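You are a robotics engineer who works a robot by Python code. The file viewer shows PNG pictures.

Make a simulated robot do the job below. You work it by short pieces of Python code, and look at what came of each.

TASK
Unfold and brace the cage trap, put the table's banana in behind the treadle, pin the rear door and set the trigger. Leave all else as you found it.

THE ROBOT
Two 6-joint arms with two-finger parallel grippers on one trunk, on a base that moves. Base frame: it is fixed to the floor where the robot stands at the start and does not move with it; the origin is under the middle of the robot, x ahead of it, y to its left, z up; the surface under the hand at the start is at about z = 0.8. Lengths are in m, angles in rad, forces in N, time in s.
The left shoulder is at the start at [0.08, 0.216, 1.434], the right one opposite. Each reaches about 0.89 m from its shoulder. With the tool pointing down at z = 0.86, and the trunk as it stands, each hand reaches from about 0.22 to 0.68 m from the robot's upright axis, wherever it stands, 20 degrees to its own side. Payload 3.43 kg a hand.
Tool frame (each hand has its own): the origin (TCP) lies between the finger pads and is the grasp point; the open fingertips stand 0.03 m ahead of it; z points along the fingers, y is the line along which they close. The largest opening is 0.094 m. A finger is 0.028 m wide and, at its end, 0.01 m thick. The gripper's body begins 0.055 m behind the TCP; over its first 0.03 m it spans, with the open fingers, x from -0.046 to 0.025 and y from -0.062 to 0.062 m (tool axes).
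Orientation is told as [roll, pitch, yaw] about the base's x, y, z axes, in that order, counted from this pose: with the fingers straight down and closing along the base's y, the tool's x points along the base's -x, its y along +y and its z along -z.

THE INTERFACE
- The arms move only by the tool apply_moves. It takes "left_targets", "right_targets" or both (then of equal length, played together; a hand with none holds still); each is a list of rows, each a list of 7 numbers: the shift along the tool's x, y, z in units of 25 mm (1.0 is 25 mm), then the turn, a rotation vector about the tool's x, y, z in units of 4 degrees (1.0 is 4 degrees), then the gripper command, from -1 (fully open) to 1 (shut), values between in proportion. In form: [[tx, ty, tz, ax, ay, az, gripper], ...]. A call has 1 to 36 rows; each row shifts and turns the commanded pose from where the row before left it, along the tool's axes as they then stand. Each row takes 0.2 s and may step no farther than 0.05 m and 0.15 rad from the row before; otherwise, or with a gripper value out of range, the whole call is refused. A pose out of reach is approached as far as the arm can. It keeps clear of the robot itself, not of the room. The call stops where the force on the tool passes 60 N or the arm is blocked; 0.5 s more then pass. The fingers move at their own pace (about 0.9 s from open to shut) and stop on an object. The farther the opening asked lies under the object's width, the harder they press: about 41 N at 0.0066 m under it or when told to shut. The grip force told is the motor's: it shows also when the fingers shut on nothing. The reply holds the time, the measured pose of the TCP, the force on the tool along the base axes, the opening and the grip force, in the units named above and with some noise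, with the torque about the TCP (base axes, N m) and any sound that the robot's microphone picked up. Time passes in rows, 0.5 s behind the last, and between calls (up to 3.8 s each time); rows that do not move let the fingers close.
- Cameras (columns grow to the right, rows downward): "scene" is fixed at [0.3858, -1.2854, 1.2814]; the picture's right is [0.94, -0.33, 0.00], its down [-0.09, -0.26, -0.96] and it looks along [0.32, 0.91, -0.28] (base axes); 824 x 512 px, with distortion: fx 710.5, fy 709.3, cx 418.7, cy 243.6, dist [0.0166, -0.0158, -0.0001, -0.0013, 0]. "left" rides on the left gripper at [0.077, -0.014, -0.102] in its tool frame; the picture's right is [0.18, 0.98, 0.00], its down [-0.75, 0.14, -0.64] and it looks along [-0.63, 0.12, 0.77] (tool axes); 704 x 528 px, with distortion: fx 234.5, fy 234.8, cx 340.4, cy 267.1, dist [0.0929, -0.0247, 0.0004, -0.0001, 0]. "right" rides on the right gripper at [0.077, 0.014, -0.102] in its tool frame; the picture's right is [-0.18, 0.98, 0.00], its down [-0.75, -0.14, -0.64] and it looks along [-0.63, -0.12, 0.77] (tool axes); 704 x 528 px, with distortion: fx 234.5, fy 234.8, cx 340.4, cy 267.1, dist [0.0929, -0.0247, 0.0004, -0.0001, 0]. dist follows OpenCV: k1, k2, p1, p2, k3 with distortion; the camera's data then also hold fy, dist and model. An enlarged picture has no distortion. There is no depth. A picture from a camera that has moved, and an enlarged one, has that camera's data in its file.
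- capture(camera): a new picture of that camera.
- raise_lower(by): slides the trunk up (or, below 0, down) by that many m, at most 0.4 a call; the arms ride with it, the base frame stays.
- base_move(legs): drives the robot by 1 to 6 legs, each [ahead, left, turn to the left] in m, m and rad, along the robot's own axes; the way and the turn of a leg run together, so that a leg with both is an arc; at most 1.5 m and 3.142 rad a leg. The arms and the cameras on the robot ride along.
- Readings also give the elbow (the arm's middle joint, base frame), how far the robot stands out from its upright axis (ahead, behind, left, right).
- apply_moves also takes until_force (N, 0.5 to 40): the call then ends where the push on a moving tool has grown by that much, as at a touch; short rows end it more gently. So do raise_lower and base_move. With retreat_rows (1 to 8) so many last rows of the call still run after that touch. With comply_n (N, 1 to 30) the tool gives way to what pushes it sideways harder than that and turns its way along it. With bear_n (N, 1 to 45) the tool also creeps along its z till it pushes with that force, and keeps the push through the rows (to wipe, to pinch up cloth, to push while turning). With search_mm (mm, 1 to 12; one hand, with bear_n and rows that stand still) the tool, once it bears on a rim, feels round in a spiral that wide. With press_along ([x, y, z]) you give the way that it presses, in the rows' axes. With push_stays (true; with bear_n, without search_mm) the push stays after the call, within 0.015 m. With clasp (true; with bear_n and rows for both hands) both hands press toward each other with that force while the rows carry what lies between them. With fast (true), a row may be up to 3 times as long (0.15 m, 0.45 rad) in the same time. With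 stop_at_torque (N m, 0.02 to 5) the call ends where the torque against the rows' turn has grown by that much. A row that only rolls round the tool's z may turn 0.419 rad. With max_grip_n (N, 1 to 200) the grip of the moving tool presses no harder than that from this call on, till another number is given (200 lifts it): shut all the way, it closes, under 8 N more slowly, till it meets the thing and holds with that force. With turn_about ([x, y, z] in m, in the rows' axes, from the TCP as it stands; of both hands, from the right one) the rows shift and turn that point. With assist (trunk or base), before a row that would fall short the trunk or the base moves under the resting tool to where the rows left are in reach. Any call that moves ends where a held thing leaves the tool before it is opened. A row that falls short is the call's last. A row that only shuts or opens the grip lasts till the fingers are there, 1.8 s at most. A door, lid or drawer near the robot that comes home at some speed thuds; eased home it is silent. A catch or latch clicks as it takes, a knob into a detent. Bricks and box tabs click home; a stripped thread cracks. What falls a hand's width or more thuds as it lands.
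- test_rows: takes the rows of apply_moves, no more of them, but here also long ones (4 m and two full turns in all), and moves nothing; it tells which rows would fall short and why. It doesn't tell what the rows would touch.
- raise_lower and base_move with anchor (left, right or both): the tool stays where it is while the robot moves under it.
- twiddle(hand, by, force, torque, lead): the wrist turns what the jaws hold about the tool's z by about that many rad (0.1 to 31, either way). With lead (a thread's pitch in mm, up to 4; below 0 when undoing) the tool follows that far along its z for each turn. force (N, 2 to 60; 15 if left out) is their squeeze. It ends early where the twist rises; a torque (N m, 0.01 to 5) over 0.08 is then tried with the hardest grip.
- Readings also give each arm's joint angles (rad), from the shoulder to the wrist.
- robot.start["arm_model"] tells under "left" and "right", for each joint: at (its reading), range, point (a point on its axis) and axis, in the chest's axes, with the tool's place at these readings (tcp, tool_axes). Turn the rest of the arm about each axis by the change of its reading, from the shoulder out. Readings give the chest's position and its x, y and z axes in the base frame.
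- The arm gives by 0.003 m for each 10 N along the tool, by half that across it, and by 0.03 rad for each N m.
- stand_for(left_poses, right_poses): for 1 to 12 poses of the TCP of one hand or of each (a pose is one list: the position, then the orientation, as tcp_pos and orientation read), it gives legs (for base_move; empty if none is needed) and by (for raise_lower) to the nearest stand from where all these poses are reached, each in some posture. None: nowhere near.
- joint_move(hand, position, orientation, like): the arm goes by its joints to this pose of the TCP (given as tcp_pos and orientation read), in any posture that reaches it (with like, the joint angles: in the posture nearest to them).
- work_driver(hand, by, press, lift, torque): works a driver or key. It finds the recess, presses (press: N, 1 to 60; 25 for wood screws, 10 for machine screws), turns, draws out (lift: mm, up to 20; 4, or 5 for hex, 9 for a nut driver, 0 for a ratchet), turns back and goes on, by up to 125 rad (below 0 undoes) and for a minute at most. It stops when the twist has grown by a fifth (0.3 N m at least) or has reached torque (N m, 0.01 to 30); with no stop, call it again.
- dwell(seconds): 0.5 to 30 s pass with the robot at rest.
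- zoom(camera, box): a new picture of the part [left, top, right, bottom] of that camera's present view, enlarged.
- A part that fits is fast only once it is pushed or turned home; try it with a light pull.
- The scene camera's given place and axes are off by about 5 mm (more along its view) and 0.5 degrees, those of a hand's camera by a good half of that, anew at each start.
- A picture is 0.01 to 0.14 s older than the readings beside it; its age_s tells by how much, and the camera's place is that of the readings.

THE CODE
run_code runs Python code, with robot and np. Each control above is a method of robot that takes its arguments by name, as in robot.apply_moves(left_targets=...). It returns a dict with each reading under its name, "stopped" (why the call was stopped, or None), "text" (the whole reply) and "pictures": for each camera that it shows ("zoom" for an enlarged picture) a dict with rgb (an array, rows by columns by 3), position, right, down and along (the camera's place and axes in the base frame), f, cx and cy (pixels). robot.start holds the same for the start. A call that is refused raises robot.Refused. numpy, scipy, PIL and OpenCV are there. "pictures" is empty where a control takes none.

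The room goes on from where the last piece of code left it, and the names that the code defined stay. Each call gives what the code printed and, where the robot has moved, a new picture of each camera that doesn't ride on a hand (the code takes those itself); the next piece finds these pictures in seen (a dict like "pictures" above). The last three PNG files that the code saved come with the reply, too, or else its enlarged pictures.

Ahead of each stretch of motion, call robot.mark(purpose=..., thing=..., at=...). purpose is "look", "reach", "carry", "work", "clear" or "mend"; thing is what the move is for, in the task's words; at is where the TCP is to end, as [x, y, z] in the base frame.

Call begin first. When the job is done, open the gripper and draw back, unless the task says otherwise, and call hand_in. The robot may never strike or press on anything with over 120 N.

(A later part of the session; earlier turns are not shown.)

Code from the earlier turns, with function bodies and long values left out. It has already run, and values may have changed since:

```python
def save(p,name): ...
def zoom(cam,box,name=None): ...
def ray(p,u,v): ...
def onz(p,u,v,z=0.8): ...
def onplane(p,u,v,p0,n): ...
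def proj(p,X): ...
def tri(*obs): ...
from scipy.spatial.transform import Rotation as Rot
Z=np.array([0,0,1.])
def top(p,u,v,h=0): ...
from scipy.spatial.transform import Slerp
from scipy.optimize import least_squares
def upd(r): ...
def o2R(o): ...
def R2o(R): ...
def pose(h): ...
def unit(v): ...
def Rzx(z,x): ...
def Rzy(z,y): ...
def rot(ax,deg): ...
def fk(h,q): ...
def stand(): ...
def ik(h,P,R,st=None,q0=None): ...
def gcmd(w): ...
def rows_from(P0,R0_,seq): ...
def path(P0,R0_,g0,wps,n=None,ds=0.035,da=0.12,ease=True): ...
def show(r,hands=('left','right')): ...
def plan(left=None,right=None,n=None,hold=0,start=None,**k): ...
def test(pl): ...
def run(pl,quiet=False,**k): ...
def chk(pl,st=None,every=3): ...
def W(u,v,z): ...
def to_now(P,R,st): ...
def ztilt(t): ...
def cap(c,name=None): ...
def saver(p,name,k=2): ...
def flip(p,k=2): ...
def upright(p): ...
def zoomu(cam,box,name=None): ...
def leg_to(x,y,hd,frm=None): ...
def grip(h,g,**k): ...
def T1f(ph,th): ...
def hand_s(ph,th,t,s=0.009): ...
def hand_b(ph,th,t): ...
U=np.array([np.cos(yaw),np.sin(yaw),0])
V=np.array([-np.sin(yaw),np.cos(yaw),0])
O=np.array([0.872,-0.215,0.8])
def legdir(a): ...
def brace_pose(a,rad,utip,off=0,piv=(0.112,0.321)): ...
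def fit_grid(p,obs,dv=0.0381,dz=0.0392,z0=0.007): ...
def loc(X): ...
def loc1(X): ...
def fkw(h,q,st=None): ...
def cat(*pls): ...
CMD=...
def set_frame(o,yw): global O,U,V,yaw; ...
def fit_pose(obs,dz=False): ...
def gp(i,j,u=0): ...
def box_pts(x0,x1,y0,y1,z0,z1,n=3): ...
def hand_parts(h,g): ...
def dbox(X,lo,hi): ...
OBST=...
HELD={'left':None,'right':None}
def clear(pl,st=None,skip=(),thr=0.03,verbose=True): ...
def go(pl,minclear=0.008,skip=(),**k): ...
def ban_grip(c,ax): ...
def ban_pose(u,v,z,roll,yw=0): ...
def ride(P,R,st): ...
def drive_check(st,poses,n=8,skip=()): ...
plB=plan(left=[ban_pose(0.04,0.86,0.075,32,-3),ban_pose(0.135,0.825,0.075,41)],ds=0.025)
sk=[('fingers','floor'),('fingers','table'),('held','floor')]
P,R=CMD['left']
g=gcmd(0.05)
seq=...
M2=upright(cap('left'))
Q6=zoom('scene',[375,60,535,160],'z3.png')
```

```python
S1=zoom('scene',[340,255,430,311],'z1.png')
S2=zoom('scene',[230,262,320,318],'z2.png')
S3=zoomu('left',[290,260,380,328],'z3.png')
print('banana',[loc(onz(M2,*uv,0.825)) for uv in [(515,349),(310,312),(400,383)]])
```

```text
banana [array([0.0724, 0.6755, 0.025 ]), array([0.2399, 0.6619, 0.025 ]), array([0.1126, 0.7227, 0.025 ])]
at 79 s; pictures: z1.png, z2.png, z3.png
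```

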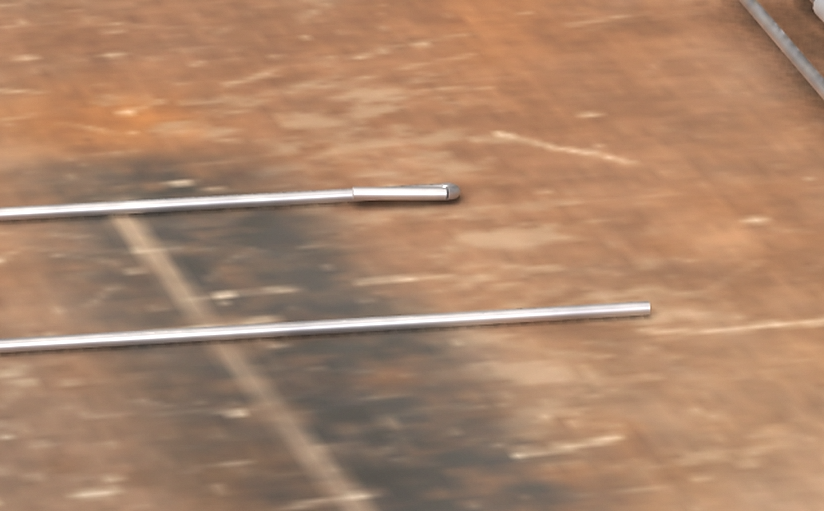

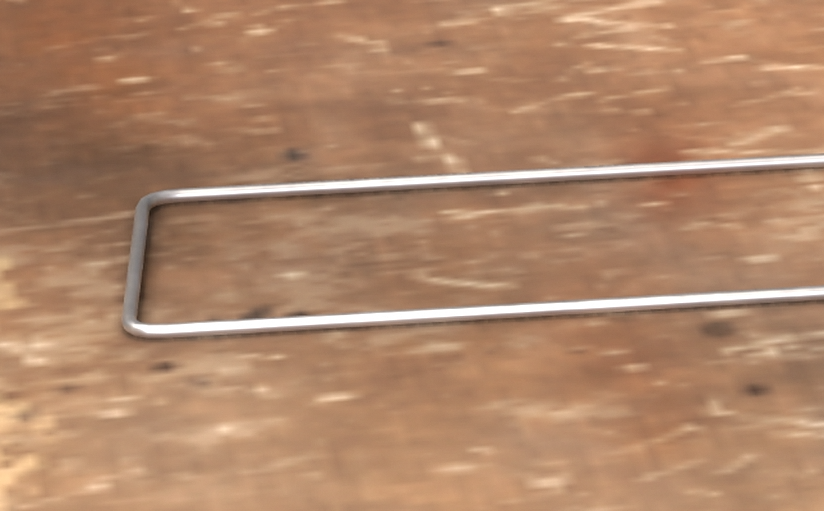

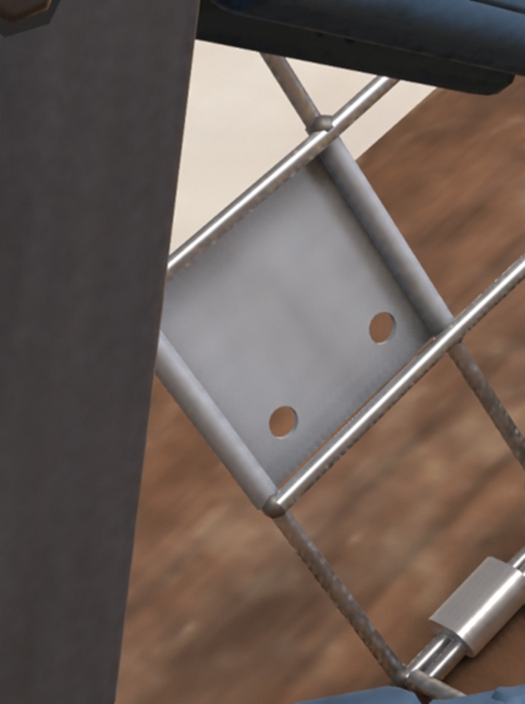

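```python
st3=(0.16,0.39,np.radians(0),1.33)
HV,HZ=0.762,0.326
def ddir(a): a=np.radians(a); return np.cos(a)*V+np.sin(a)*Z
def door_pose(a,rad=0.19,utip=0.024,s=1,off=0):
    return (W(utip-0.03,HV,HZ)+rad*ddir(a)+off*ddir(a+90),Rzx(U,s*ddir(a)))
for s in (1,-1):
    q=np.array([-0.3,0.4,0,1.6,0.6*1,-0.6,1.0*s]); print('s',s)
    for a in range(171,-86,-8):
        q,e_,pts=ik('left',*door_pose(a,s=s),st3,q)
        if (171-a)%32==0: print(a,q.round(2),round(e_,4))
```

```text
s 1
171 [-0.38  0.55  0.    1.51 -0.61 -0.57  2.26] 0.0
139 [-0.3   0.65  0.    1.67 -0.34 -0.77  2.53] 0.0
107 [-0.13  0.72  0.    1.75 -0.07 -0.9   2.89] 0.0
75 [ 0.15  0.73  0.    1.67  0.46 -0.82  3.  ] 0.0337
43 [ 0.31  0.68  0.    1.43  1.05 -0.6   3.  ] 0.0536
11 [ 0.35  0.63  0.    1.19  1.56 -0.45  3.  ] 0.0513
-21 [ 0.3   0.57  0.    1.01  2.07 -0.35  3.  ] 0.0409
-53 [ 0.16  0.49  0.    0.95  2.61 -0.24  3.  ] 0.0288
-85 [ 0.01  0.44  0.    0.96  2.86 -0.19  3.  ] 0.066
s -1
171 [-0.38  0.55  0.    1.51 -0.61 -0.57 -0.88] 0.0
139 [-0.3   0.65  0.    1.67 -0.34 -0.77 -0.61] 0.0
107 [-0.13  0.72  0.    1.75 -0.07 -0.9  -0.25] 0.0
75 [ 0.09  0.73  0.    1.73  0.2  -0.9   0.14] 0.0
43 [ 0.26  0.68  0.    1.61  0.47 -0.78  0.47] 0.0
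11 [ 0.34  0.6   0.    1.43  0.77 -0.61  0.71] 0.0
-21 [ 0.33  0.53  0.    1.23  1.15 -0.43  0.82] 0.0
-53 [ 0.21  0.47  0.    1.06  1.71 -0.28  0.78] 0.0
-85 [ 0.02  0.43  0.    1.    2.56 -0.16  0.48] 0.0
at 79 s; pictures: none, as the robot has not moved
```

```python
for n,uv,v in [('loopA',(205,138),0.595),('loopA2',(247,138),0.595),('loopB',(553,135),0.595),('loopB2',(597,134),0.595),('cornerN',(215,143),0.463),('cornerF',(746,137),0.463),('hingeN',(72,190),0.762),('T1r',(55,203),0.762),('ring2',(302,194),0.762)]:
    print(n,loc(onplane(Q6,*uv,W(0,v,0),V)))
pinA=onz(S2,128,329,0.8015); pinB=onz(S2,144,197,0.8015); tipL=onz(S1,650,309,0.8015); tipS=onz(S1,459,191,0.8015); mS=onz(S1,352,196,0.8015)
pa=unit(tipL-pinA); pn=np.cross(Z,pa); print(pinA,pinB,tipL,tipS,np.degrees(np.arctan2(pa[1],pa[0])),[((x-pinA)@pa,(x-pinA)@pn) for x in (pinB,tipL,tipS,mS)])
st3=(0.125,0.29,0.0,1.33)
q=np.array([-0.3,0.4,0,1.6,-0.6,-0.6,-1.0])
for a in range(171,-86,-8):
    q,e_,pts=ik('left',*door_pose(a,0.175,s=-1),st3,q)
    if (171-a)%32==0: print(a,q.round(2),round(e_,4))
for u in (-0.03,-0.1,-0.2,-0.3,-0.36):
    q,e_,pts=ik('left',W(u,0.751,0.099),Rzx(U,-V),st3,q); print('pin',u,q.round(2),round(e_,4),pts[3]-[st3[0],st3[1],0],pts[5])
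q=None
for P,R in [(pinA+0.11*pa+0.043*pn+0.03*Z,Rzx(-Z,-pa)),(W(-0.23,0.721,0.099),Rzx(V,-U))]:
    q,e_,pts=ik('right',P,R,st3,q); print('right',q.round(2),round(e_,4),pts[3]-[st3[0],st3[1],0],pts[5])
```

```text
loopA [0.0423 0.595  0.3598]
loopA2 [0.0635 0.595  0.3594]
loopB [0.222 0.595 0.358]
loopB2 [0.2454 0.595  0.3581]
cornerN [0.011  0.463  0.3667]
cornerF [0.2684 0.463  0.3647]
hingeN [0.0149 0.762  0.3225]
T1r [0.0056 0.762  0.3159]
ring2 [0.1419 0.762  0.3176]
[0.4945 0.0237 0.8015] [0.5069 0.1068 0.8015] [ 0.8114 -0.0338  0.8015] [0.7957 0.0553 0.8015] -10.285839255867845 [(np.float64(-0.0026116065277219085), np.float64(0.08393548723577082)), (np.float64(0.32204362928244656), np.float64(7.247772303546888e-19)), (np.float64(0.2907014821251206), np.float64(0.08486171495097963)), (np.float64(0.2662069362343683), np.float64(0.08524391673178892))]
171 [-0.15  0.56  0.    1.48 -0.18 -0.48 -1.25] 0.0
139 [-0.07  0.66  0.    1.6  -0.01 -0.69 -0.85] 0.0
107 [ 0.08  0.76  0.    1.6   0.21 -0.8  -0.44] 0.0
75 [ 0.26  0.82  0.    1.49  0.46 -0.79 -0.07] 0.0
43 [ 0.39  0.82  0.    1.3   0.76 -0.7   0.19] 0.0
11 [ 0.46  0.8   0.    1.05  1.12 -0.59  0.34] 0.0
-21 [ 0.44  0.77  0.    0.81  1.55 -0.51  0.39] 0.0
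-53 [ 0.36  0.72  0.    0.67  1.96 -0.46  0.49] 0.0
-85 [ 0.2   0.61  0.    0.75  2.22 -0.34  0.81] 0.0
pin -0.03 [ 0.17  0.57  0.    0.64  2.55 -0.42 -1.02] 0.0 [0.3028 0.253  1.0447] [0.7085 0.59   0.899 ]
pin -0.1 [ 0.2   0.28  0.    1.1   2.15 -0.32 -0.6 ] 0.0 [0.2142 0.2433 0.9928] [0.6386 0.5947 0.899 ]
pin -0.2 [ 0.28 -0.    0.    1.47  1.84 -0.36 -0.29] 0.0 [0.1137 0.2254 0.9676] [0.5388 0.6015 0.899 ]
pin -0.3 [ 0.41 -0.26  0.    1.72  1.78 -0.49 -0.23] 0.0 [0.0285 0.1933 0.9702] [0.4391 0.6082 0.899 ]
pin -0.36 [ 0.55 -0.39  0.    1.82  1.77 -0.63 -0.25] 0.0 [-0.0095  0.1612  0.9812] [0.3792 0.6122 0.899 ]
right [ 0.07  0.15  0.    1.72  0.   -1.87  0.11] 0.0 [ 0.1718 -0.222   0.9778] [0.6104 0.0464 1.0365]
right [-0.53  0.82  0.    0.22  1.89 -1.   -0.61] 0.0213 [ 0.3307 -0.0688  1.1108] [0.676  0.3501 0.9183]
at 79 s; pictures: none, as the robot has not moved
```

```python
st3=(0.125,0.32,0.0,1.33)
dc=drive_check(st3,{'left':pose('left'),'right':pose('right')},n=12); print(dc)
pd=door_pose(171.5,0.18,0.022,s=-1)
if dc>0.025:
    robot.mark(purpose='reach',thing='rear door',at=[float(x) for x in pd[0]])
    r=upd(robot.base_move(legs=[leg_to(*st3[:3])])); show(r); print(stand())
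    pre=door_pose(171.5,0.18,-0.03,s=-1)
    P,R=pose('left')
    mid=(W(-0.09,0.76,0.26),Slerp([0,1],Rot.from_matrix([R,pre[1]]))(0.6).as_matrix())
    pl=plan(left=[(*mid,gcmd(0.03)),(*pre,gcmd(0.017))]); 
    M3=upright(cap('left')); save(M3,'l.png'); Q7=zoomu('left',[0,130,352,394],'z3.png')
    r=go(pl,minclear=0.02)
    T1_=zoomu('left',[200,40,500,265],'z1.png'); T2_=zoom('scene',[335,60,495,160],'z2.png')
```

```text
0.039676981862944556
t 81.2 stopped: None
  left [0.7956, 0.7423, 0.9024] [-0.815, -0.161, 0.509] F [-0.3, -0.4, 0.0] T [0.04, 0.01, -0.02] open 0.0497 0.1 q [0.583, 0.789, 0.0, 0.712, 0.831, -1.466, -0.215]
  right [0.6631, -0.0823, 1.0076] [0.005, -1.051, -0.359] F [-0.6, -0.1, 0.8] T [0.01, -0.01, 0.01] open 0.023 0.0 q [0.398, -0.01, 0.0, 2.159, 0.049, -1.1, -0.044]
(0.1238, 0.321, -0.001, 1.3295)
left ikerr 0.0000 qend [-0.23  0.44  0.    1.69 -0.31 -0.58 -1.16] {'fingers/near': (0.027, 25)} rows 26
t 86.9 stopped: None
  left [0.8734, 0.4138, 1.1525] [1.569, -0.148, -1.64] F [1.3, 0.2, 0.2] T [0.0, 0.02, 0.03] open 0.0177 0.2 q [-0.225, 0.44, 0.0, 1.689, -0.293, -0.579, -1.176]
  > left joints allow a turn about the tool's z of: [1.745, -4.189]
at 87 s; pictures: scene, z3.png, z1.png, z2.png
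```

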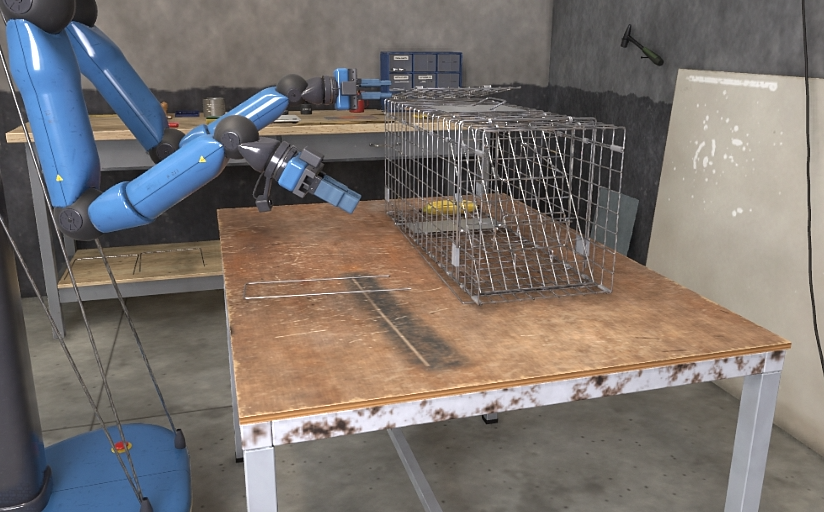

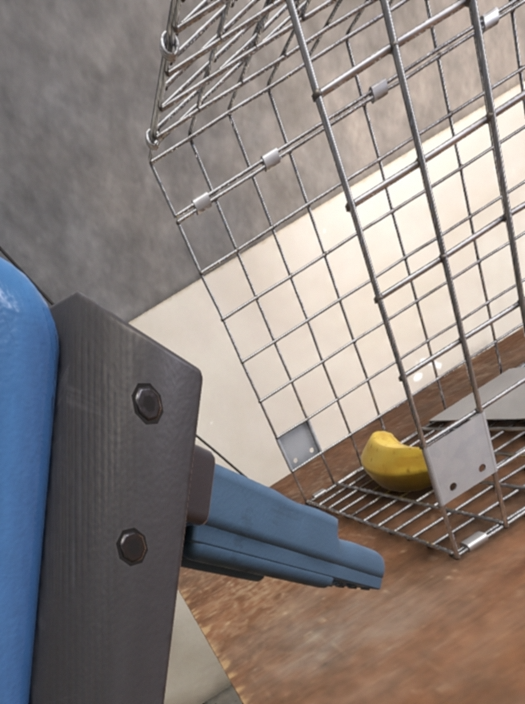

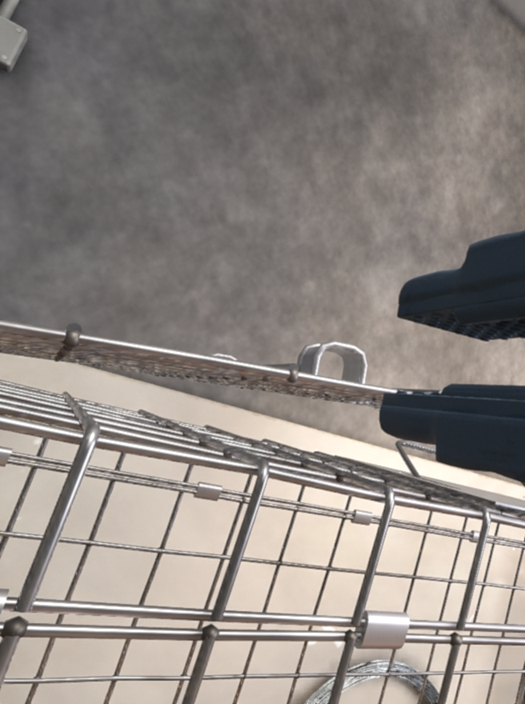

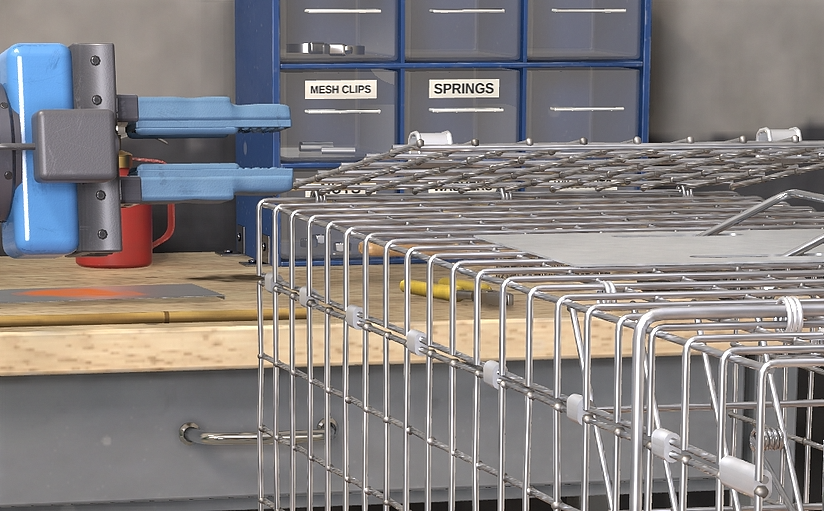

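```python
P,R=pose('left'); print('tcp',loc(P))
x=fit_grid(T1_,[(17,7,15,627),(16,7,210,633),(15,7,352,636),(14,7,458,639),(17,8.03,90,432),(16,8.03,262,469),(15,8.03,391,491),(14,8.03,486,513)])
for uv in [(5,325),(73,335),(293,374),(380,390)]:
    X=onplane(T1_,*uv,W(x[0]+0.009,0,0),U); print('door edge',loc(X),R.T@(X-P))
for uv in [(399,317),(385,393)]: print(R.T@(onplane(T1_,*uv,P+0.03*R[:,2],R[:,2])-P))
for uv in [(314,372),(366,380),(340,343)]: print('loop',loc(onplane(T1_,*uv,W(x[0]+0.038,0,0),U)))
print('scene: fingers',loc(onplane(T2_,291,149,W(0,loc(P)[1]-0.014,0),V)),'hinge',loc(onplane(T2_,276,190,W(0,0.762,0),V)),'T1r',loc(onplane(T2_,260,202,W(0,0.762,0),V)))
```

```text
tcp [-0.0586  0.5862  0.3525]
offset uvz [-0.0033  0.0009 -0.0034] rot deg [-0.9962  1.3318  0.373 ] rms 1.5044480802044995
door edge [0.0057 0.6699 0.3352] [ 0.0855 -0.0047  0.0642]
door edge [0.0057 0.6585 0.3373] [ 0.0739 -0.0042  0.0642]
door edge [0.0057 0.6093 0.3447] [ 0.0241 -0.0042  0.0643]
door edge [0.0057 0.5825 0.3486] [-0.003  -0.0043  0.0643]
[0.0117 0.013  0.03  ]
[ 0.012  -0.0067  0.03  ]
loop [0.0347 0.594  0.3505]
loop [0.0347 0.5753 0.3539]
loop [0.0347 0.5887 0.3631]
scene: fingers [-0.0221  0.5722  0.3573] hinge [0.0148 0.762  0.3225] T1r [0.006  0.762  0.3165]
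at 87 s; pictures: none, as the robot has not moved
```

```python
HV,HZ=0.764,0.319
OBST.pop('reardoor',None)
sk=[('fingers','top'),('fingers','near')]
pl=plan(left=[door_pose(171.3,0.18,-0.012,s=-1),door_pose(171.3,0.18,0.022,s=-1)],n=5)
r=go(pl,skip=sk,until_force=4)
if not r['stopped']:
    T3_=zoomu('left',[230,100,450,265],'z1.png')
    robot.mark(purpose='work',thing='rear door',at=[float(x) for x in door_pose(-80,0.18,0.022,s=-1)[0]])
    angs=list(171.3-np.cumsum([2,4]+[6.5]*11))
    seq=[(*door_pose(a,0.18,0.022,s=-1),gcmd(0.0125)) for a in angs]
    r=go({'left':(seq,rows_from(*CMD['left'],seq))},skip=sk); print(angs[-1])
T4_=zoomu('left',[170,0,530,270],'z2.png')
```

```text
left ikerr 0.0000 qend [-0.21  0.57  0.    1.45 -0.33 -0.47 -1.12] {} rows 5
t 89.3 stopped: None
  left [0.9233, 0.4107, 1.1478] [1.569, -0.15, -1.64] F [-0.7, 0.2, -0.2] T [0.02, 0.0, 0.0] open 0.0177 0.0 q [-0.209, 0.564, 0.0, 1.461, -0.318, -0.475, -1.138]
  > left joints allow a turn about the tool's z of: [1.92, -4.014]
left ikerr 0.0000 qend [ 0.1   0.78  0.    1.59  0.23 -0.81 -0.23] {} rows 13
t 93.0 stopped: None
  left [0.9337, 0.5765, 1.2985] [1.54, -1.503, -1.61] F [0.3, 0.6, 0.2] T [-0.03, -0.02, 0.04] open 0.0137 0.1 q [0.106, 0.775, 0.0, 1.6, 0.234, -0.82, -0.229]
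  > left joints allow a turn about the tool's z of: [2.793, -3.142]
93.80000000000001
at 93 s; pictures: scene, z1.png, z2.png
```

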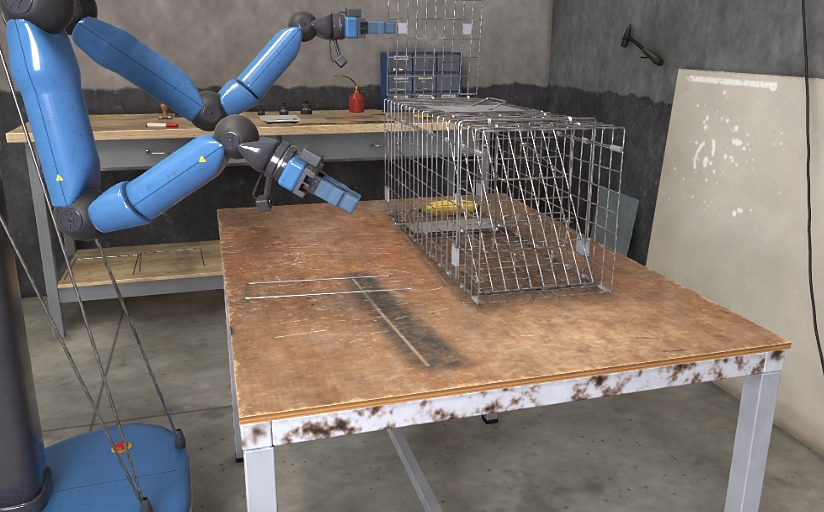

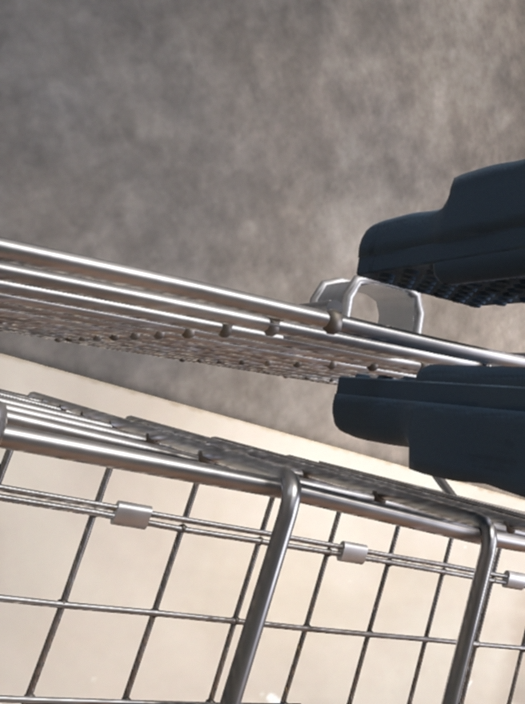

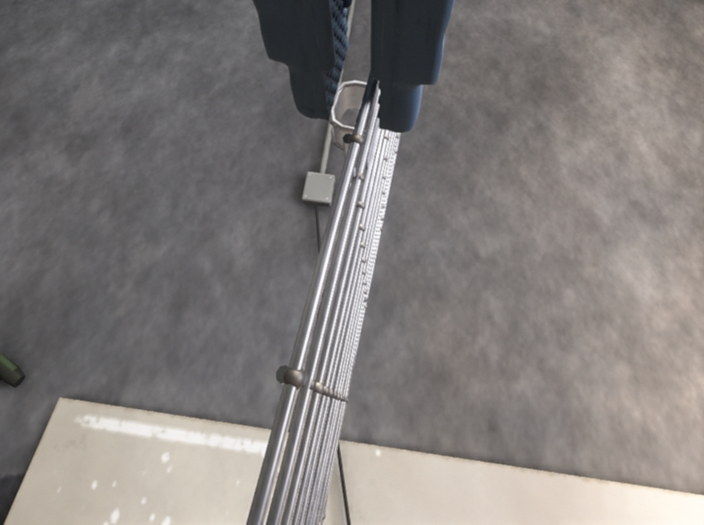

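```python
T5_=zoom('scene',[360,0,530,106],'z1.png')
angs=list(np.linspace(93.8,-70,25)[1:])+[-75,-78.5,-80.5]
seq=[(*door_pose(a,0.18,0.022,s=-1),gcmd(0.0125)) for a in angs]
r=go({'left':(seq,rows_from(*pose('left'),seq))},minclear=0.004)
T6_=zoomu('left',[170,0,530,270],'z2.png'); T7_=zoom('scene',[350,85,560,235],'z3.png')
```

```text
left ikerr 0.0000 qend [ 0.18  0.61  0.    0.72  2.33 -0.34  0.61] {'fingers/near': (0.007, 26)} rows 27
t 99.7 stopped: None
  left [0.939, 0.6153, 0.9441] [-1.592, 1.41, 1.488] F [0.4, -0.5, -0.5] T [0.01, -0.02, -0.01] open 0.0137 0.3 q [0.176, 0.607, 0.0, 0.728, 2.346, -0.335, 0.607]
  > left joints allow a turn about the tool's z of: [3.491, -2.443]
at 100 s; pictures: scene, z1.png, z2.png, z3.png
```

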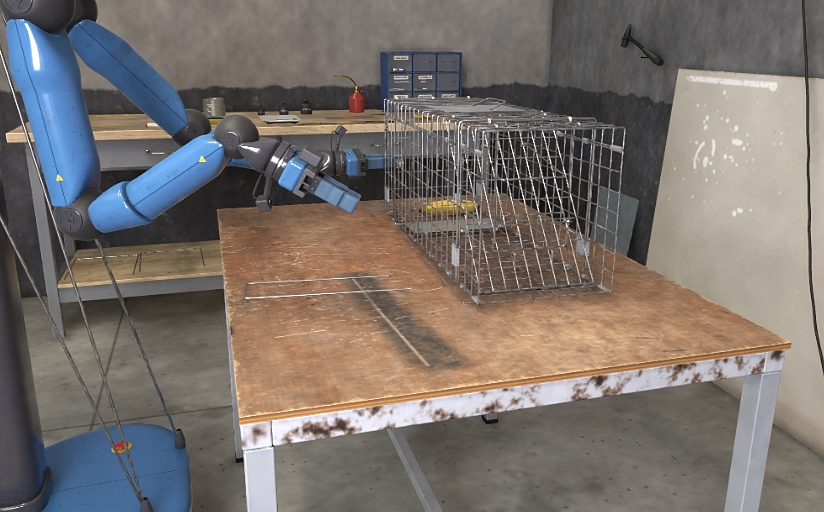

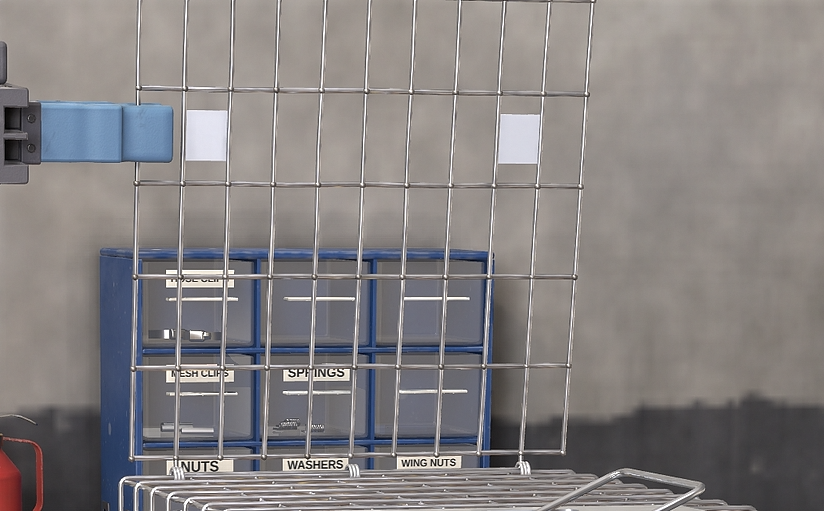

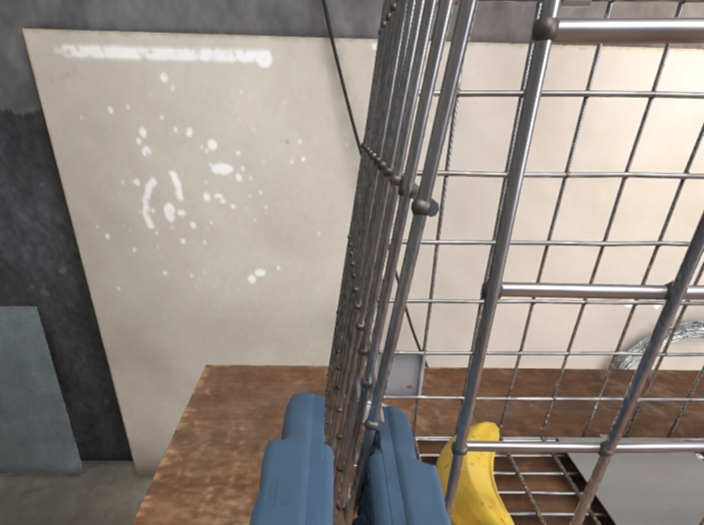

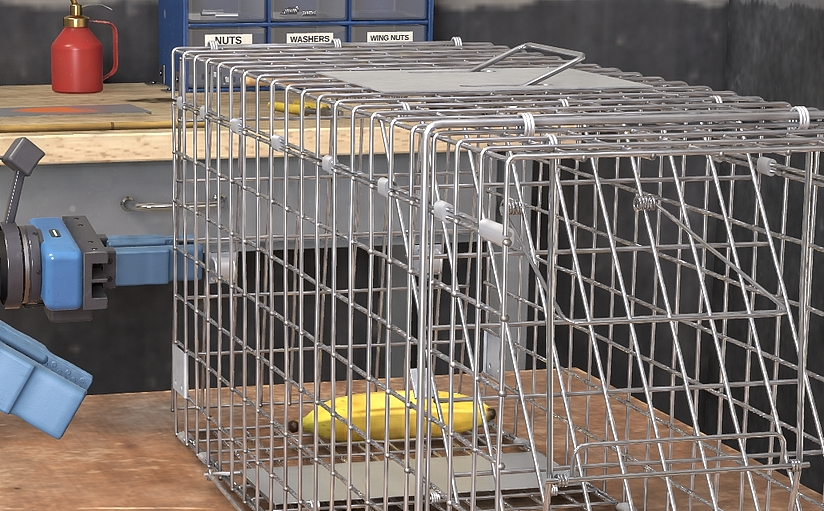

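```python
p1=door_pose(-81.3,0.18,0.002,s=-1); p2=door_pose(-82,0.18,-0.02,s=-1); p3=(W(-0.10,0.765,0.125),Rzx(U,rot(U,25)@Z))
print(p3[1][:,0])
robot.mark(purpose='clear',thing='rear door',at=[float(x) for x in p3[0]])
r=go(plan(left=[p1,p2,(*p3,gcmd(0.045))],ds=0.014,da=0.09),minclear=0.002)
U0=upright(cap('left')); save(U0,'l.png')
U1_=zoomu('left',[200,30,520,270],'z2.png'); U2_=zoom('scene',[350,85,560,235],'z3.png')
```

```text
[-0.0284 -0.4217  0.9063]
left ikerr 0.0000 qend [ 0.16  0.26  0.    1.23  1.9  -0.24  0.79] {'fingers/near': (0.008, 0)} rows 9
t 102.0 stopped: None
  left [0.8423, 0.5952, 0.9224] [-1.565, 1.131, 1.504] F [-0.3, 1.1, -0.5] T [0.0, 0.0, -0.01] open 0.0448 0.0 q [0.169, 0.255, 0.0, 1.229, 1.916, -0.248, 0.775]
  > left joints allow a turn about the tool's z of: [3.84, -2.269]
at 102 s; pictures: scene, l.png, z2.png, z3.png
```

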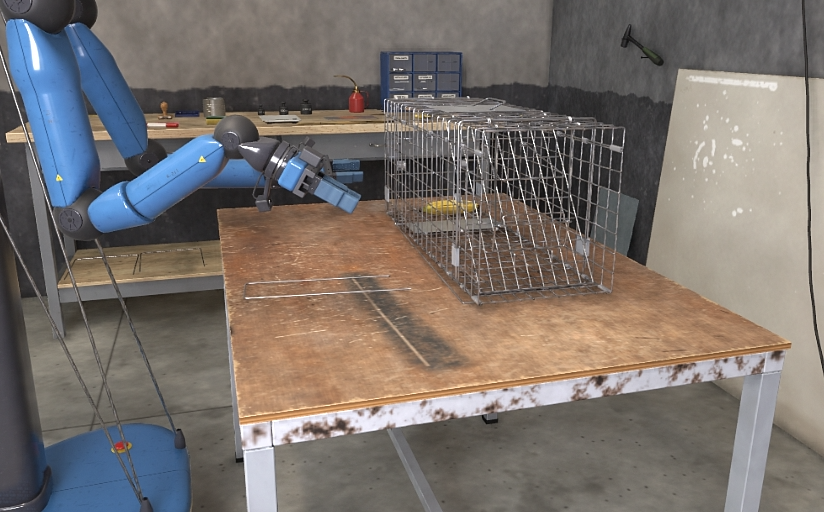

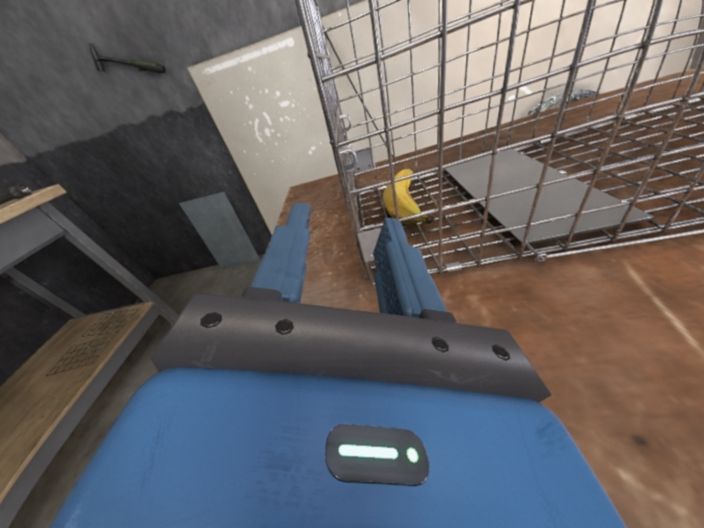

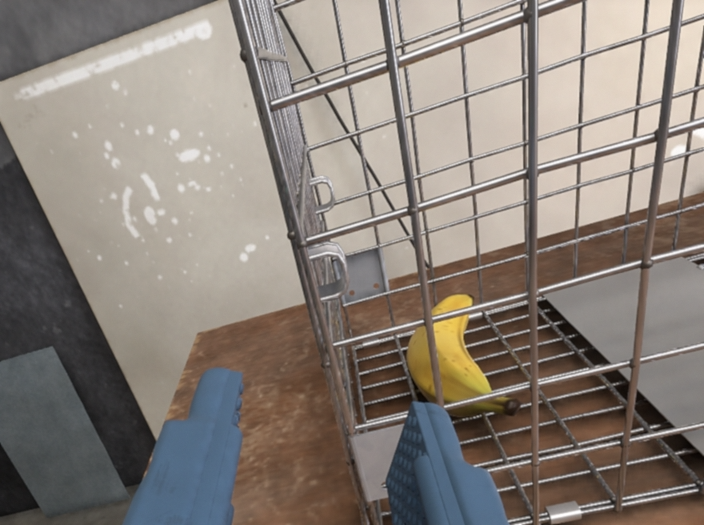

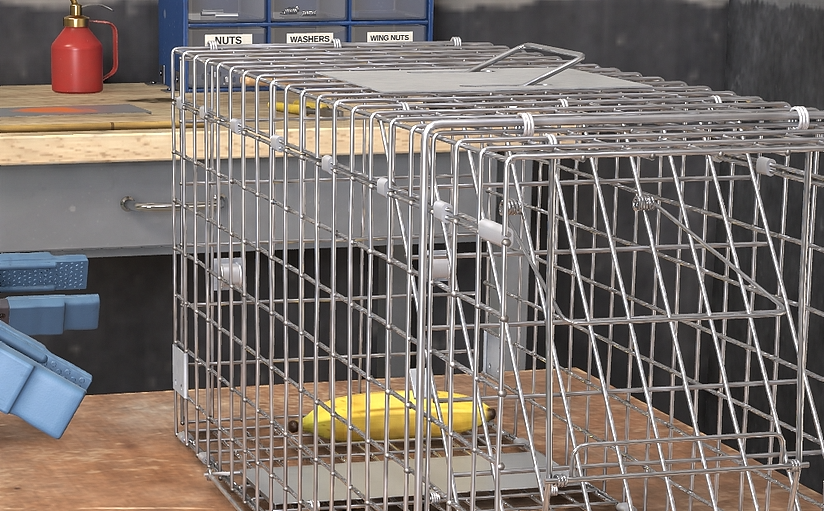

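```python
U3_=zoomu('left',[300,95,420,185],'z1.png')
def fit6(obs,prior=30):
    B=np.stack([U,V,Z],1); c=np.array([0.13,0.75,0.1])
    def T(x,X): return O+((np.atleast_2d(X)-c)@Rot.from_rotvec(x[3:]).as_matrix().T+c+x[:3])@B.T
    f=lambda x:np.r_[np.concatenate([(proj(p,T(x,X))[0]-[u,v])/p['f']*1000 for p,X,u,v in obs]),prior*x[3:]]
    s=least_squares(f,np.zeros(6)); print('off',s.x[:3],'rot',np.degrees(s.x[3:]),'rms mrad',np.sqrt(np.mean(s.fun[:-3]**2))); print(s.fun[:-3].reshape(-1,2).round(1).tolist())
    return lambda X:T(s.x,X)
obU=[(U1_,gp(i,j,0.001),u,v) for i,j,u,v in [(19,5,393,63),(18,5,532,12),(19,4,413,208),(18,4,532,173),(17,4,662,136),(19,3,428,321),(18,3,534,293),(17,3,647,262),(18,2,534,384),(17,2,636,360),(18,1,535,458),(17,1,628,436),(20,5,269,106),(20,4,304,242)]]
Tm=fit6(obU)
```

```text
off [ 0.0047 -0.0113 -0.0042] rot [-1.6559 -2.4582 -2.4652] rms mrad 2.7514182348523937
[[-0.4, -0.8], [-1.8, -0.2], [1.7, 1.8], [1.2, -0.7], [2.0, -6.1], [3.3, -3.6], [-0.3, -2.0], [-0.4, 0.9], [1.5, -0.1], [-3.0, 2.7], [1.0, -1.6], [-6.4, 6.4], [-1.5, 4.2], [2.4, 0.4]]
at 102 s; pictures: z1.png
```

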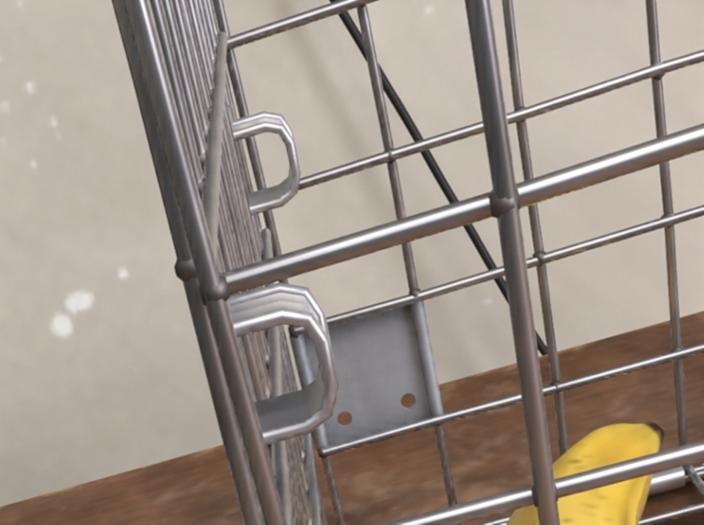

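```python
OBST['rear']=((0,0.75,0),(0.272,0.768,0.325))
ha=rot(Z,-24)@np.array([1.,0,0]); hn=np.cross(Z,ha)
PLh=np.array([0.585,0.55,0.945]); RLh=Rzx(ha,-hn)
pc=np.array([0.4968,0.0195,0.8])+0.135*pa+0.0425*pn
Rpick=Rzx(-Z,-pa)
robot.mark(purpose='reach',thing='pin of the rear door',at=[float(x) for x in pc+0.03*Z])
pl=plan(left=[(PLh,RLh,-1)],right=[(pc+0.062*Z,Rpick,-1)],ds=0.03,da=0.11); chk(pl,every=4)
r=go(pl)
V0=cap('right','r.png'); V1_=zoom('scene',[230,230,430,354],'z1.png'); V2_=zoomu('left',[140,60,500,330],'z2.png')
```

```text
left 0 [0.8263 0.5924 0.9238] q [ 0.18  0.21  0.    1.29  1.86 -0.28  0.76] err 0.0000 el [0.313 0.556 0.982] wr [0.622 0.611 0.922]
left 4 [0.7488 0.5788 0.9306] q [ 0.23  0.    0.    1.55  1.73 -0.43  0.56] err 0.0000 el [0.24  0.545 0.966] wr [0.548 0.618 0.921]
left 8 [0.6565 0.5626 0.9387] q [ 0.34 -0.22  0.    1.79  1.63 -0.67  0.27] err 0.0000 el [0.163 0.522 0.967] wr [0.462 0.628 0.931]
left 12 [0.585 0.55  0.945] q [ 0.46 -0.38  0.    1.96  1.56 -0.88  0.01] err 0.0000 el [0.113 0.491 0.979] wr [0.398 0.633 0.945]
right 0 [ 0.6617 -0.0757  0.9974] q [ 0.39 -0.    0.    2.16  0.04 -1.17 -0.04] err 0.0000 el [0.237 0.091 0.966] wr [ 0.501 -0.018  1.111]
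right 4 [ 0.6538 -0.0394  0.9539] q [ 0.31  0.07  0.    2.09 -0.01 -1.49 -0.02] err 0.0000 el [0.262 0.087 0.969] wr [0.533 0.    1.115]
right 8 [0.6445 0.0037 0.9021] q [ 0.22  0.17  0.    1.9  -0.02 -1.78 -0.  ] err 0.0000 el [0.299 0.084 0.978] wr [0.588 0.02  1.098]
right 12 [0.6372 0.0372 0.862 ] q [ 0.15  0.26  0.    1.68  0.   -1.94  0.02] err 0.0000 el [0.331 0.085 0.988] wr [0.637 0.037 1.067]
left ikerr 0.0000 qend [ 0.46 -0.38  0.    1.96  1.56 -0.88  0.01] {} rows 13
right ikerr 0.0000 qend [ 0.15  0.26  0.    1.68  0.   -1.94  0.02] {} rows 13
Traceback (most recent call last):
  File "code66", line 9, in <module>
    r=go(pl)
  File "code47", line 36, in go
    if c<minclear or 'every row' not in t: raise RuntimeError(f'not run: clearance {c:.3f}; {t}')
                                           ^^^^^^^^^^^^^^^^^^^^^^^^^^^^^^^^^^^^^^^^^^^^^^^^^^^^^^
RuntimeError: not run: clearance 0.032; left hand would fall short: row 13 (row 13: the arm would meet the robot's body; short by 0.008 m and 0.035 rad; the last pose is in reach with the trunk moved by 0.1 m; with assist the robot looks for a place from which the rows are in reach)
at 102 s; pictures: scene
```

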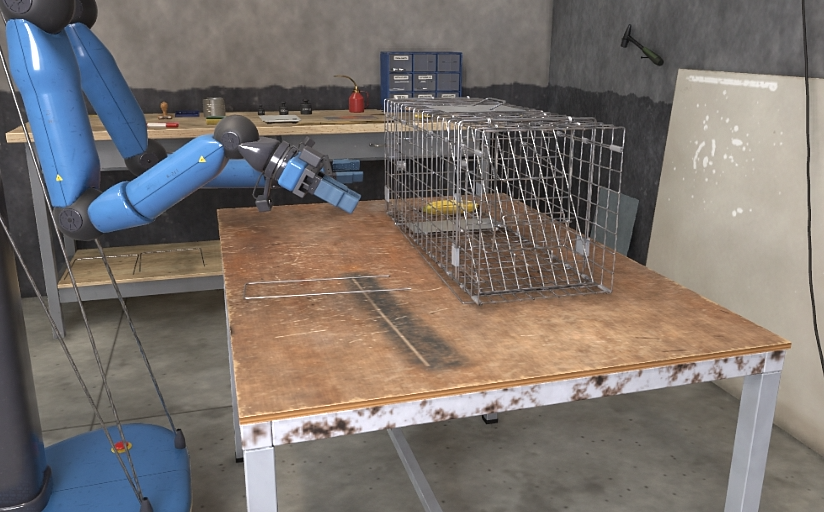

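```python
for ang,PLh in [(-20,[0.595,0.555,0.93]),(-18,[0.595,0.56,0.925])]:
    ha=rot(Z,ang)@np.array([1.,0,0]); hn=np.cross(Z,ha); PLh=np.array(PLh); RLh=Rzx(ha,-hn)
    pl=plan(left=[(PLh,RLh,-1),(W(-0.35,0.751,0.099),Rzx(U,-V)),(W(-0.035,0.751,0.099),Rzx(U,-V))]); test(pl)
    PRh=PLh+0.143*ha-0.029*hn; print(loc(PLh+0.33*ha),ik('right',PRh,Rzx(hn,-ha))[:2])
    test(plan(right=[(PRh,Rzx(hn,-ha))]))
```

```text
left hand would fall short: row 14 (row 14: the arm would meet the robot's body; short by 0.019 m and 0.07 rad; another posture of the arm reaches the last pose; with assist the robot looks for a place from which the rows are in reach)
[-0.0289  0.6166  0.13  ] (array([-0.3862,  0.3863,  0.    ,  1.0577,  1.6844, -0.8437, -0.1698]), np.float64(2.7830870291401934e-07))
every row is in reach
left hand would fall short: row 13 (row 13: the arm would meet the robot's body; short by 0.01 m and 0.052 rad; another posture of the arm reaches the last pose; with assist the robot looks for a place from which the rows are in reach)
[-0.0262  0.6327  0.125 ] (array([-0.3924,  0.4334,  0.    ,  0.9672,  1.7141, -0.8775, -0.2218]), np.float64(3.0690786428026406e-07))
every row is in reach
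at 102 s; pictures: scene
```

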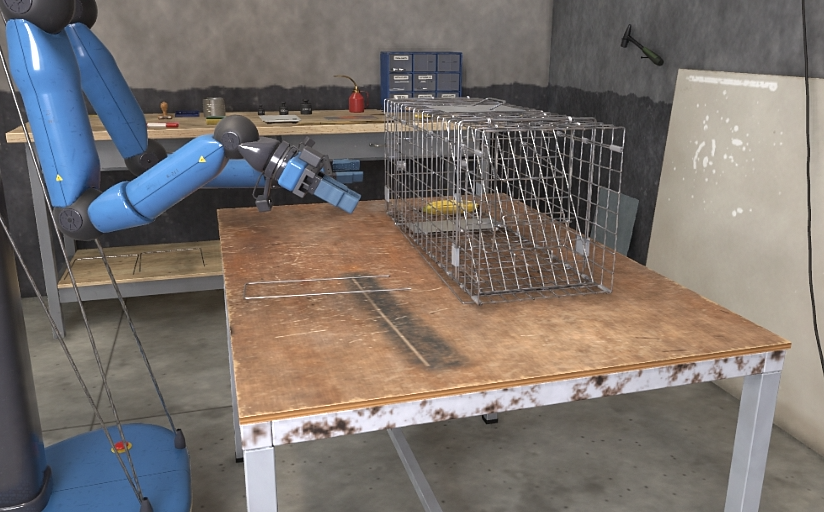

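```python
def t1(h,*w):
    pl=plan(**{h:list(w)}); return robot.test_rows(**{h+'_targets':pl[h][1][:36]})['text'][:150]
for u in (-0.335,-0.345,-0.355,-0.37): print(u,t1('left',(W(u,0.751,0.099),Rzx(U,-V))))
for ang,PLh in [(-18,[0.595,0.56,0.925]),(-18,[0.595,0.53,0.925]),(-14,[0.59,0.55,0.92]),(-18,[0.595,0.51,0.93])]:
    ha=rot(Z,ang)@np.array([1.,0,0]); hn=np.cross(Z,ha); print(ang,PLh,t1('left',(np.array(PLh),Rzx(ha,-hn))),ik('left',PLh,Rzx(ha,-hn))[0])
pl=plan(left=[(np.array([0.595,0.56,0.925]),RLh,-1),(W(-0.35,0.751,0.099),Rzx(U,-V)),(W(-0.035,0.751,0.099),Rzx(U,-V))]); print([p[0] for p in pl['left'][0][9:15]])
```

```text
-0.335 every row is in reach
-0.345 every row is in reach
-0.355 every row is in reach
-0.37 left hand would fall short: row 12 (row 12: the arm would meet the robot's body; short by 0.018 m and 0.07 rad; the last pose is in reach with the tru
-18 [0.595, 0.56, 0.925] every row is in reach [ 0.417  -0.3818  0.      1.9002  1.6289 -0.7318 -0.0782]
-18 [0.595, 0.53, 0.925] every row is in reach [ 0.2822 -0.4098  0.      1.9188  1.6613 -0.5983 -0.1095]
-14 [0.59, 0.55, 0.92] every row is in reach [ 0.3252 -0.4254  0.      1.9128  1.6999 -0.574  -0.1535]
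-18 [0.595, 0.51, 0.93] every row is in reach [ 0.1858 -0.4248  0.      1.9443  1.6642 -0.5015 -0.1064]
[array([0.6055, 0.5602, 0.925 ]), array([0.5975, 0.56  , 0.925 ]), array([0.5948, 0.5612, 0.9241]), array([0.594 , 0.584 , 0.9085]), array([0.5938, 0.5978, 0.899 ]), array([0.5993, 0.5978, 0.899 ])]
at 102 s; pictures: scene
```

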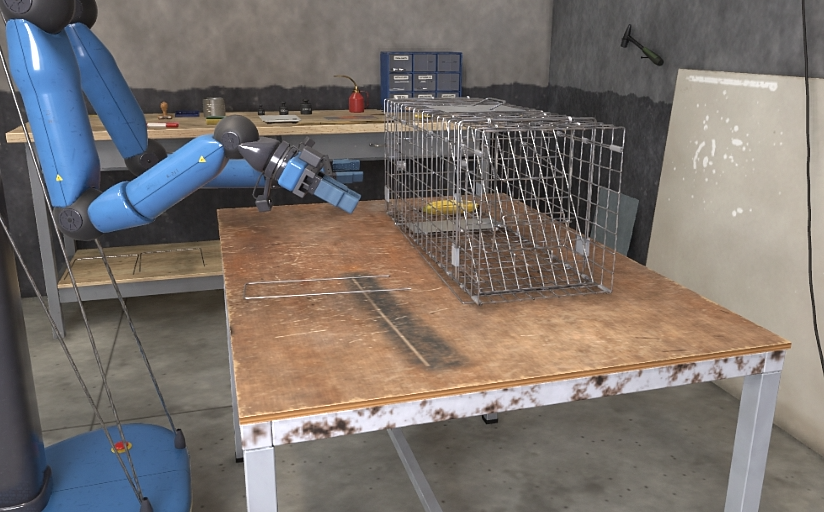

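```python
ha=rot(Z,-18)@np.array([1.,0,0]); hn=np.cross(Z,ha); PLh=np.array([0.595,0.52,0.925]); RLh=Rzx(ha,-hn)
pl=plan(left=[(PLh,RLh,-1)],right=[(pc+0.06*Z,Rpick,-1)],ds=0.03,da=0.11)
r=go(pl)
V0=cap('right','r.png'); V1_=zoom('scene',[230,230,430,354],'z1.png'); V2_=zoomu('left',[140,30,500,300],'z2.png')
```

```text
left ikerr 0.0000 qend [ 0.23 -0.42  0.    1.92  1.68 -0.55 -0.12] {} rows 13
right ikerr 0.0000 qend [ 0.15  0.26  0.    1.67  0.   -1.93  0.02] {} rows 13
t 105.0 stopped: None
  left [0.5979, 0.5194, 0.9266] [-1.567, 0.0, 1.26] F [-0.8, 0.1, -0.1] T [0.01, -0.02, -0.01] open 0.0938 0.1 q [0.229, -0.417, 0.0, 1.927, 1.669, -0.534, -0.115]
  right [0.6376, 0.0392, 0.8625] [-0.002, -0.004, -0.182] F [0.6, 0.1, 0.5] T [0.01, -0.03, -0.01] open 0.0938 0.0 q [0.145, 0.26, 0.0, 1.674, -0.002, -1.93, 0.035]
  > left joints allow a turn about the tool's z of: [2.793, -3.142]
  > right joints allow a turn about the tool's z of: [2.967, -2.967]
at 105 s; pictures: scene, r.png, z1.png, z2.png
```

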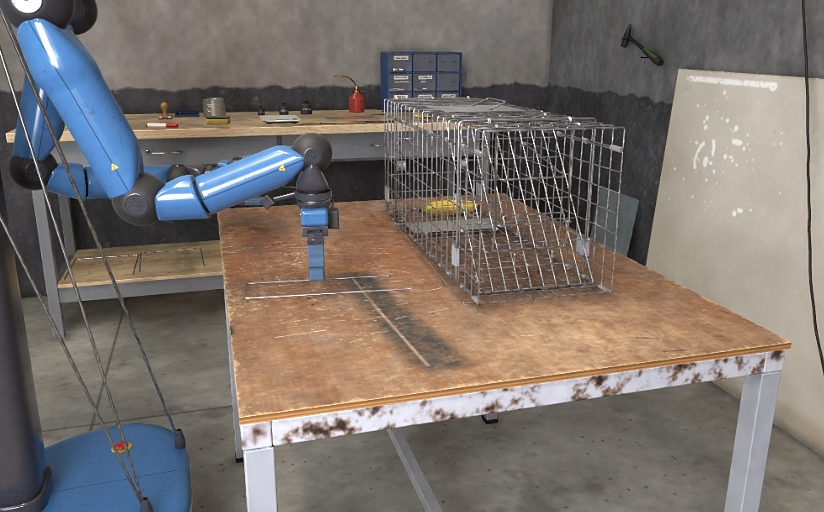

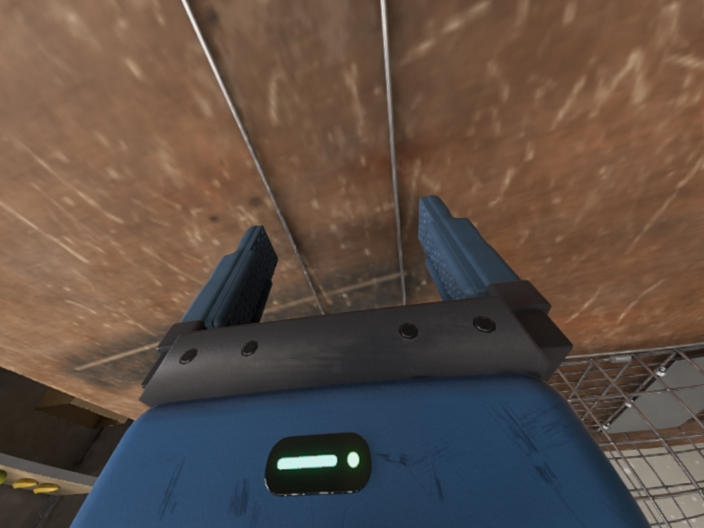

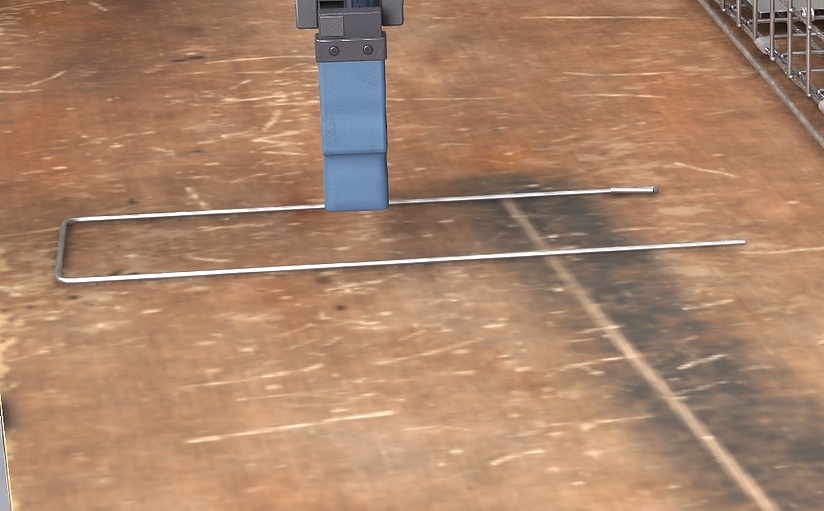

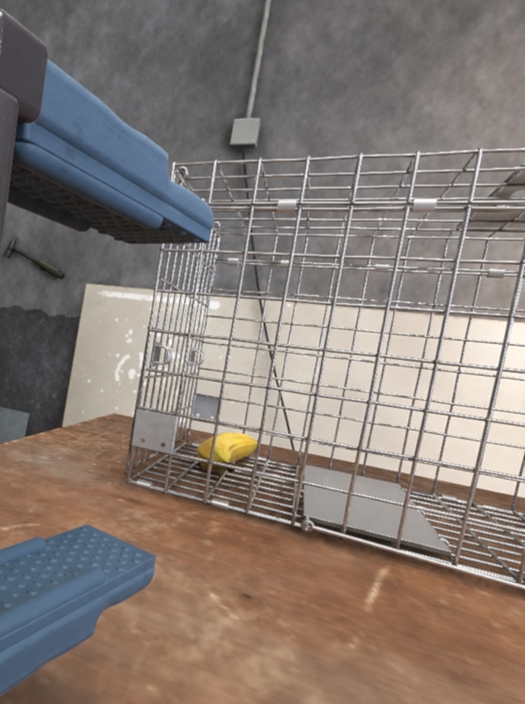

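```python
V3_=zoom('right',[220,120,470,308],'z1.png')
P,R=pose('right')
for uv in [(185,2),(250,155),(298,255),(383,2),(393,155),(401,255)]:
    print(R.T@(onz(V0,*uv,0.8014)-P))
```

```text
[ 0.1087 -0.0505  0.0608]
[ 0.0461 -0.0501  0.061 ]
[-0.035  -0.0447  0.0613]
[0.0931 0.0359 0.0607]
[0.0299 0.0386 0.0609]
[-0.0513  0.0425  0.0612]
at 105 s; pictures: z1.png
```

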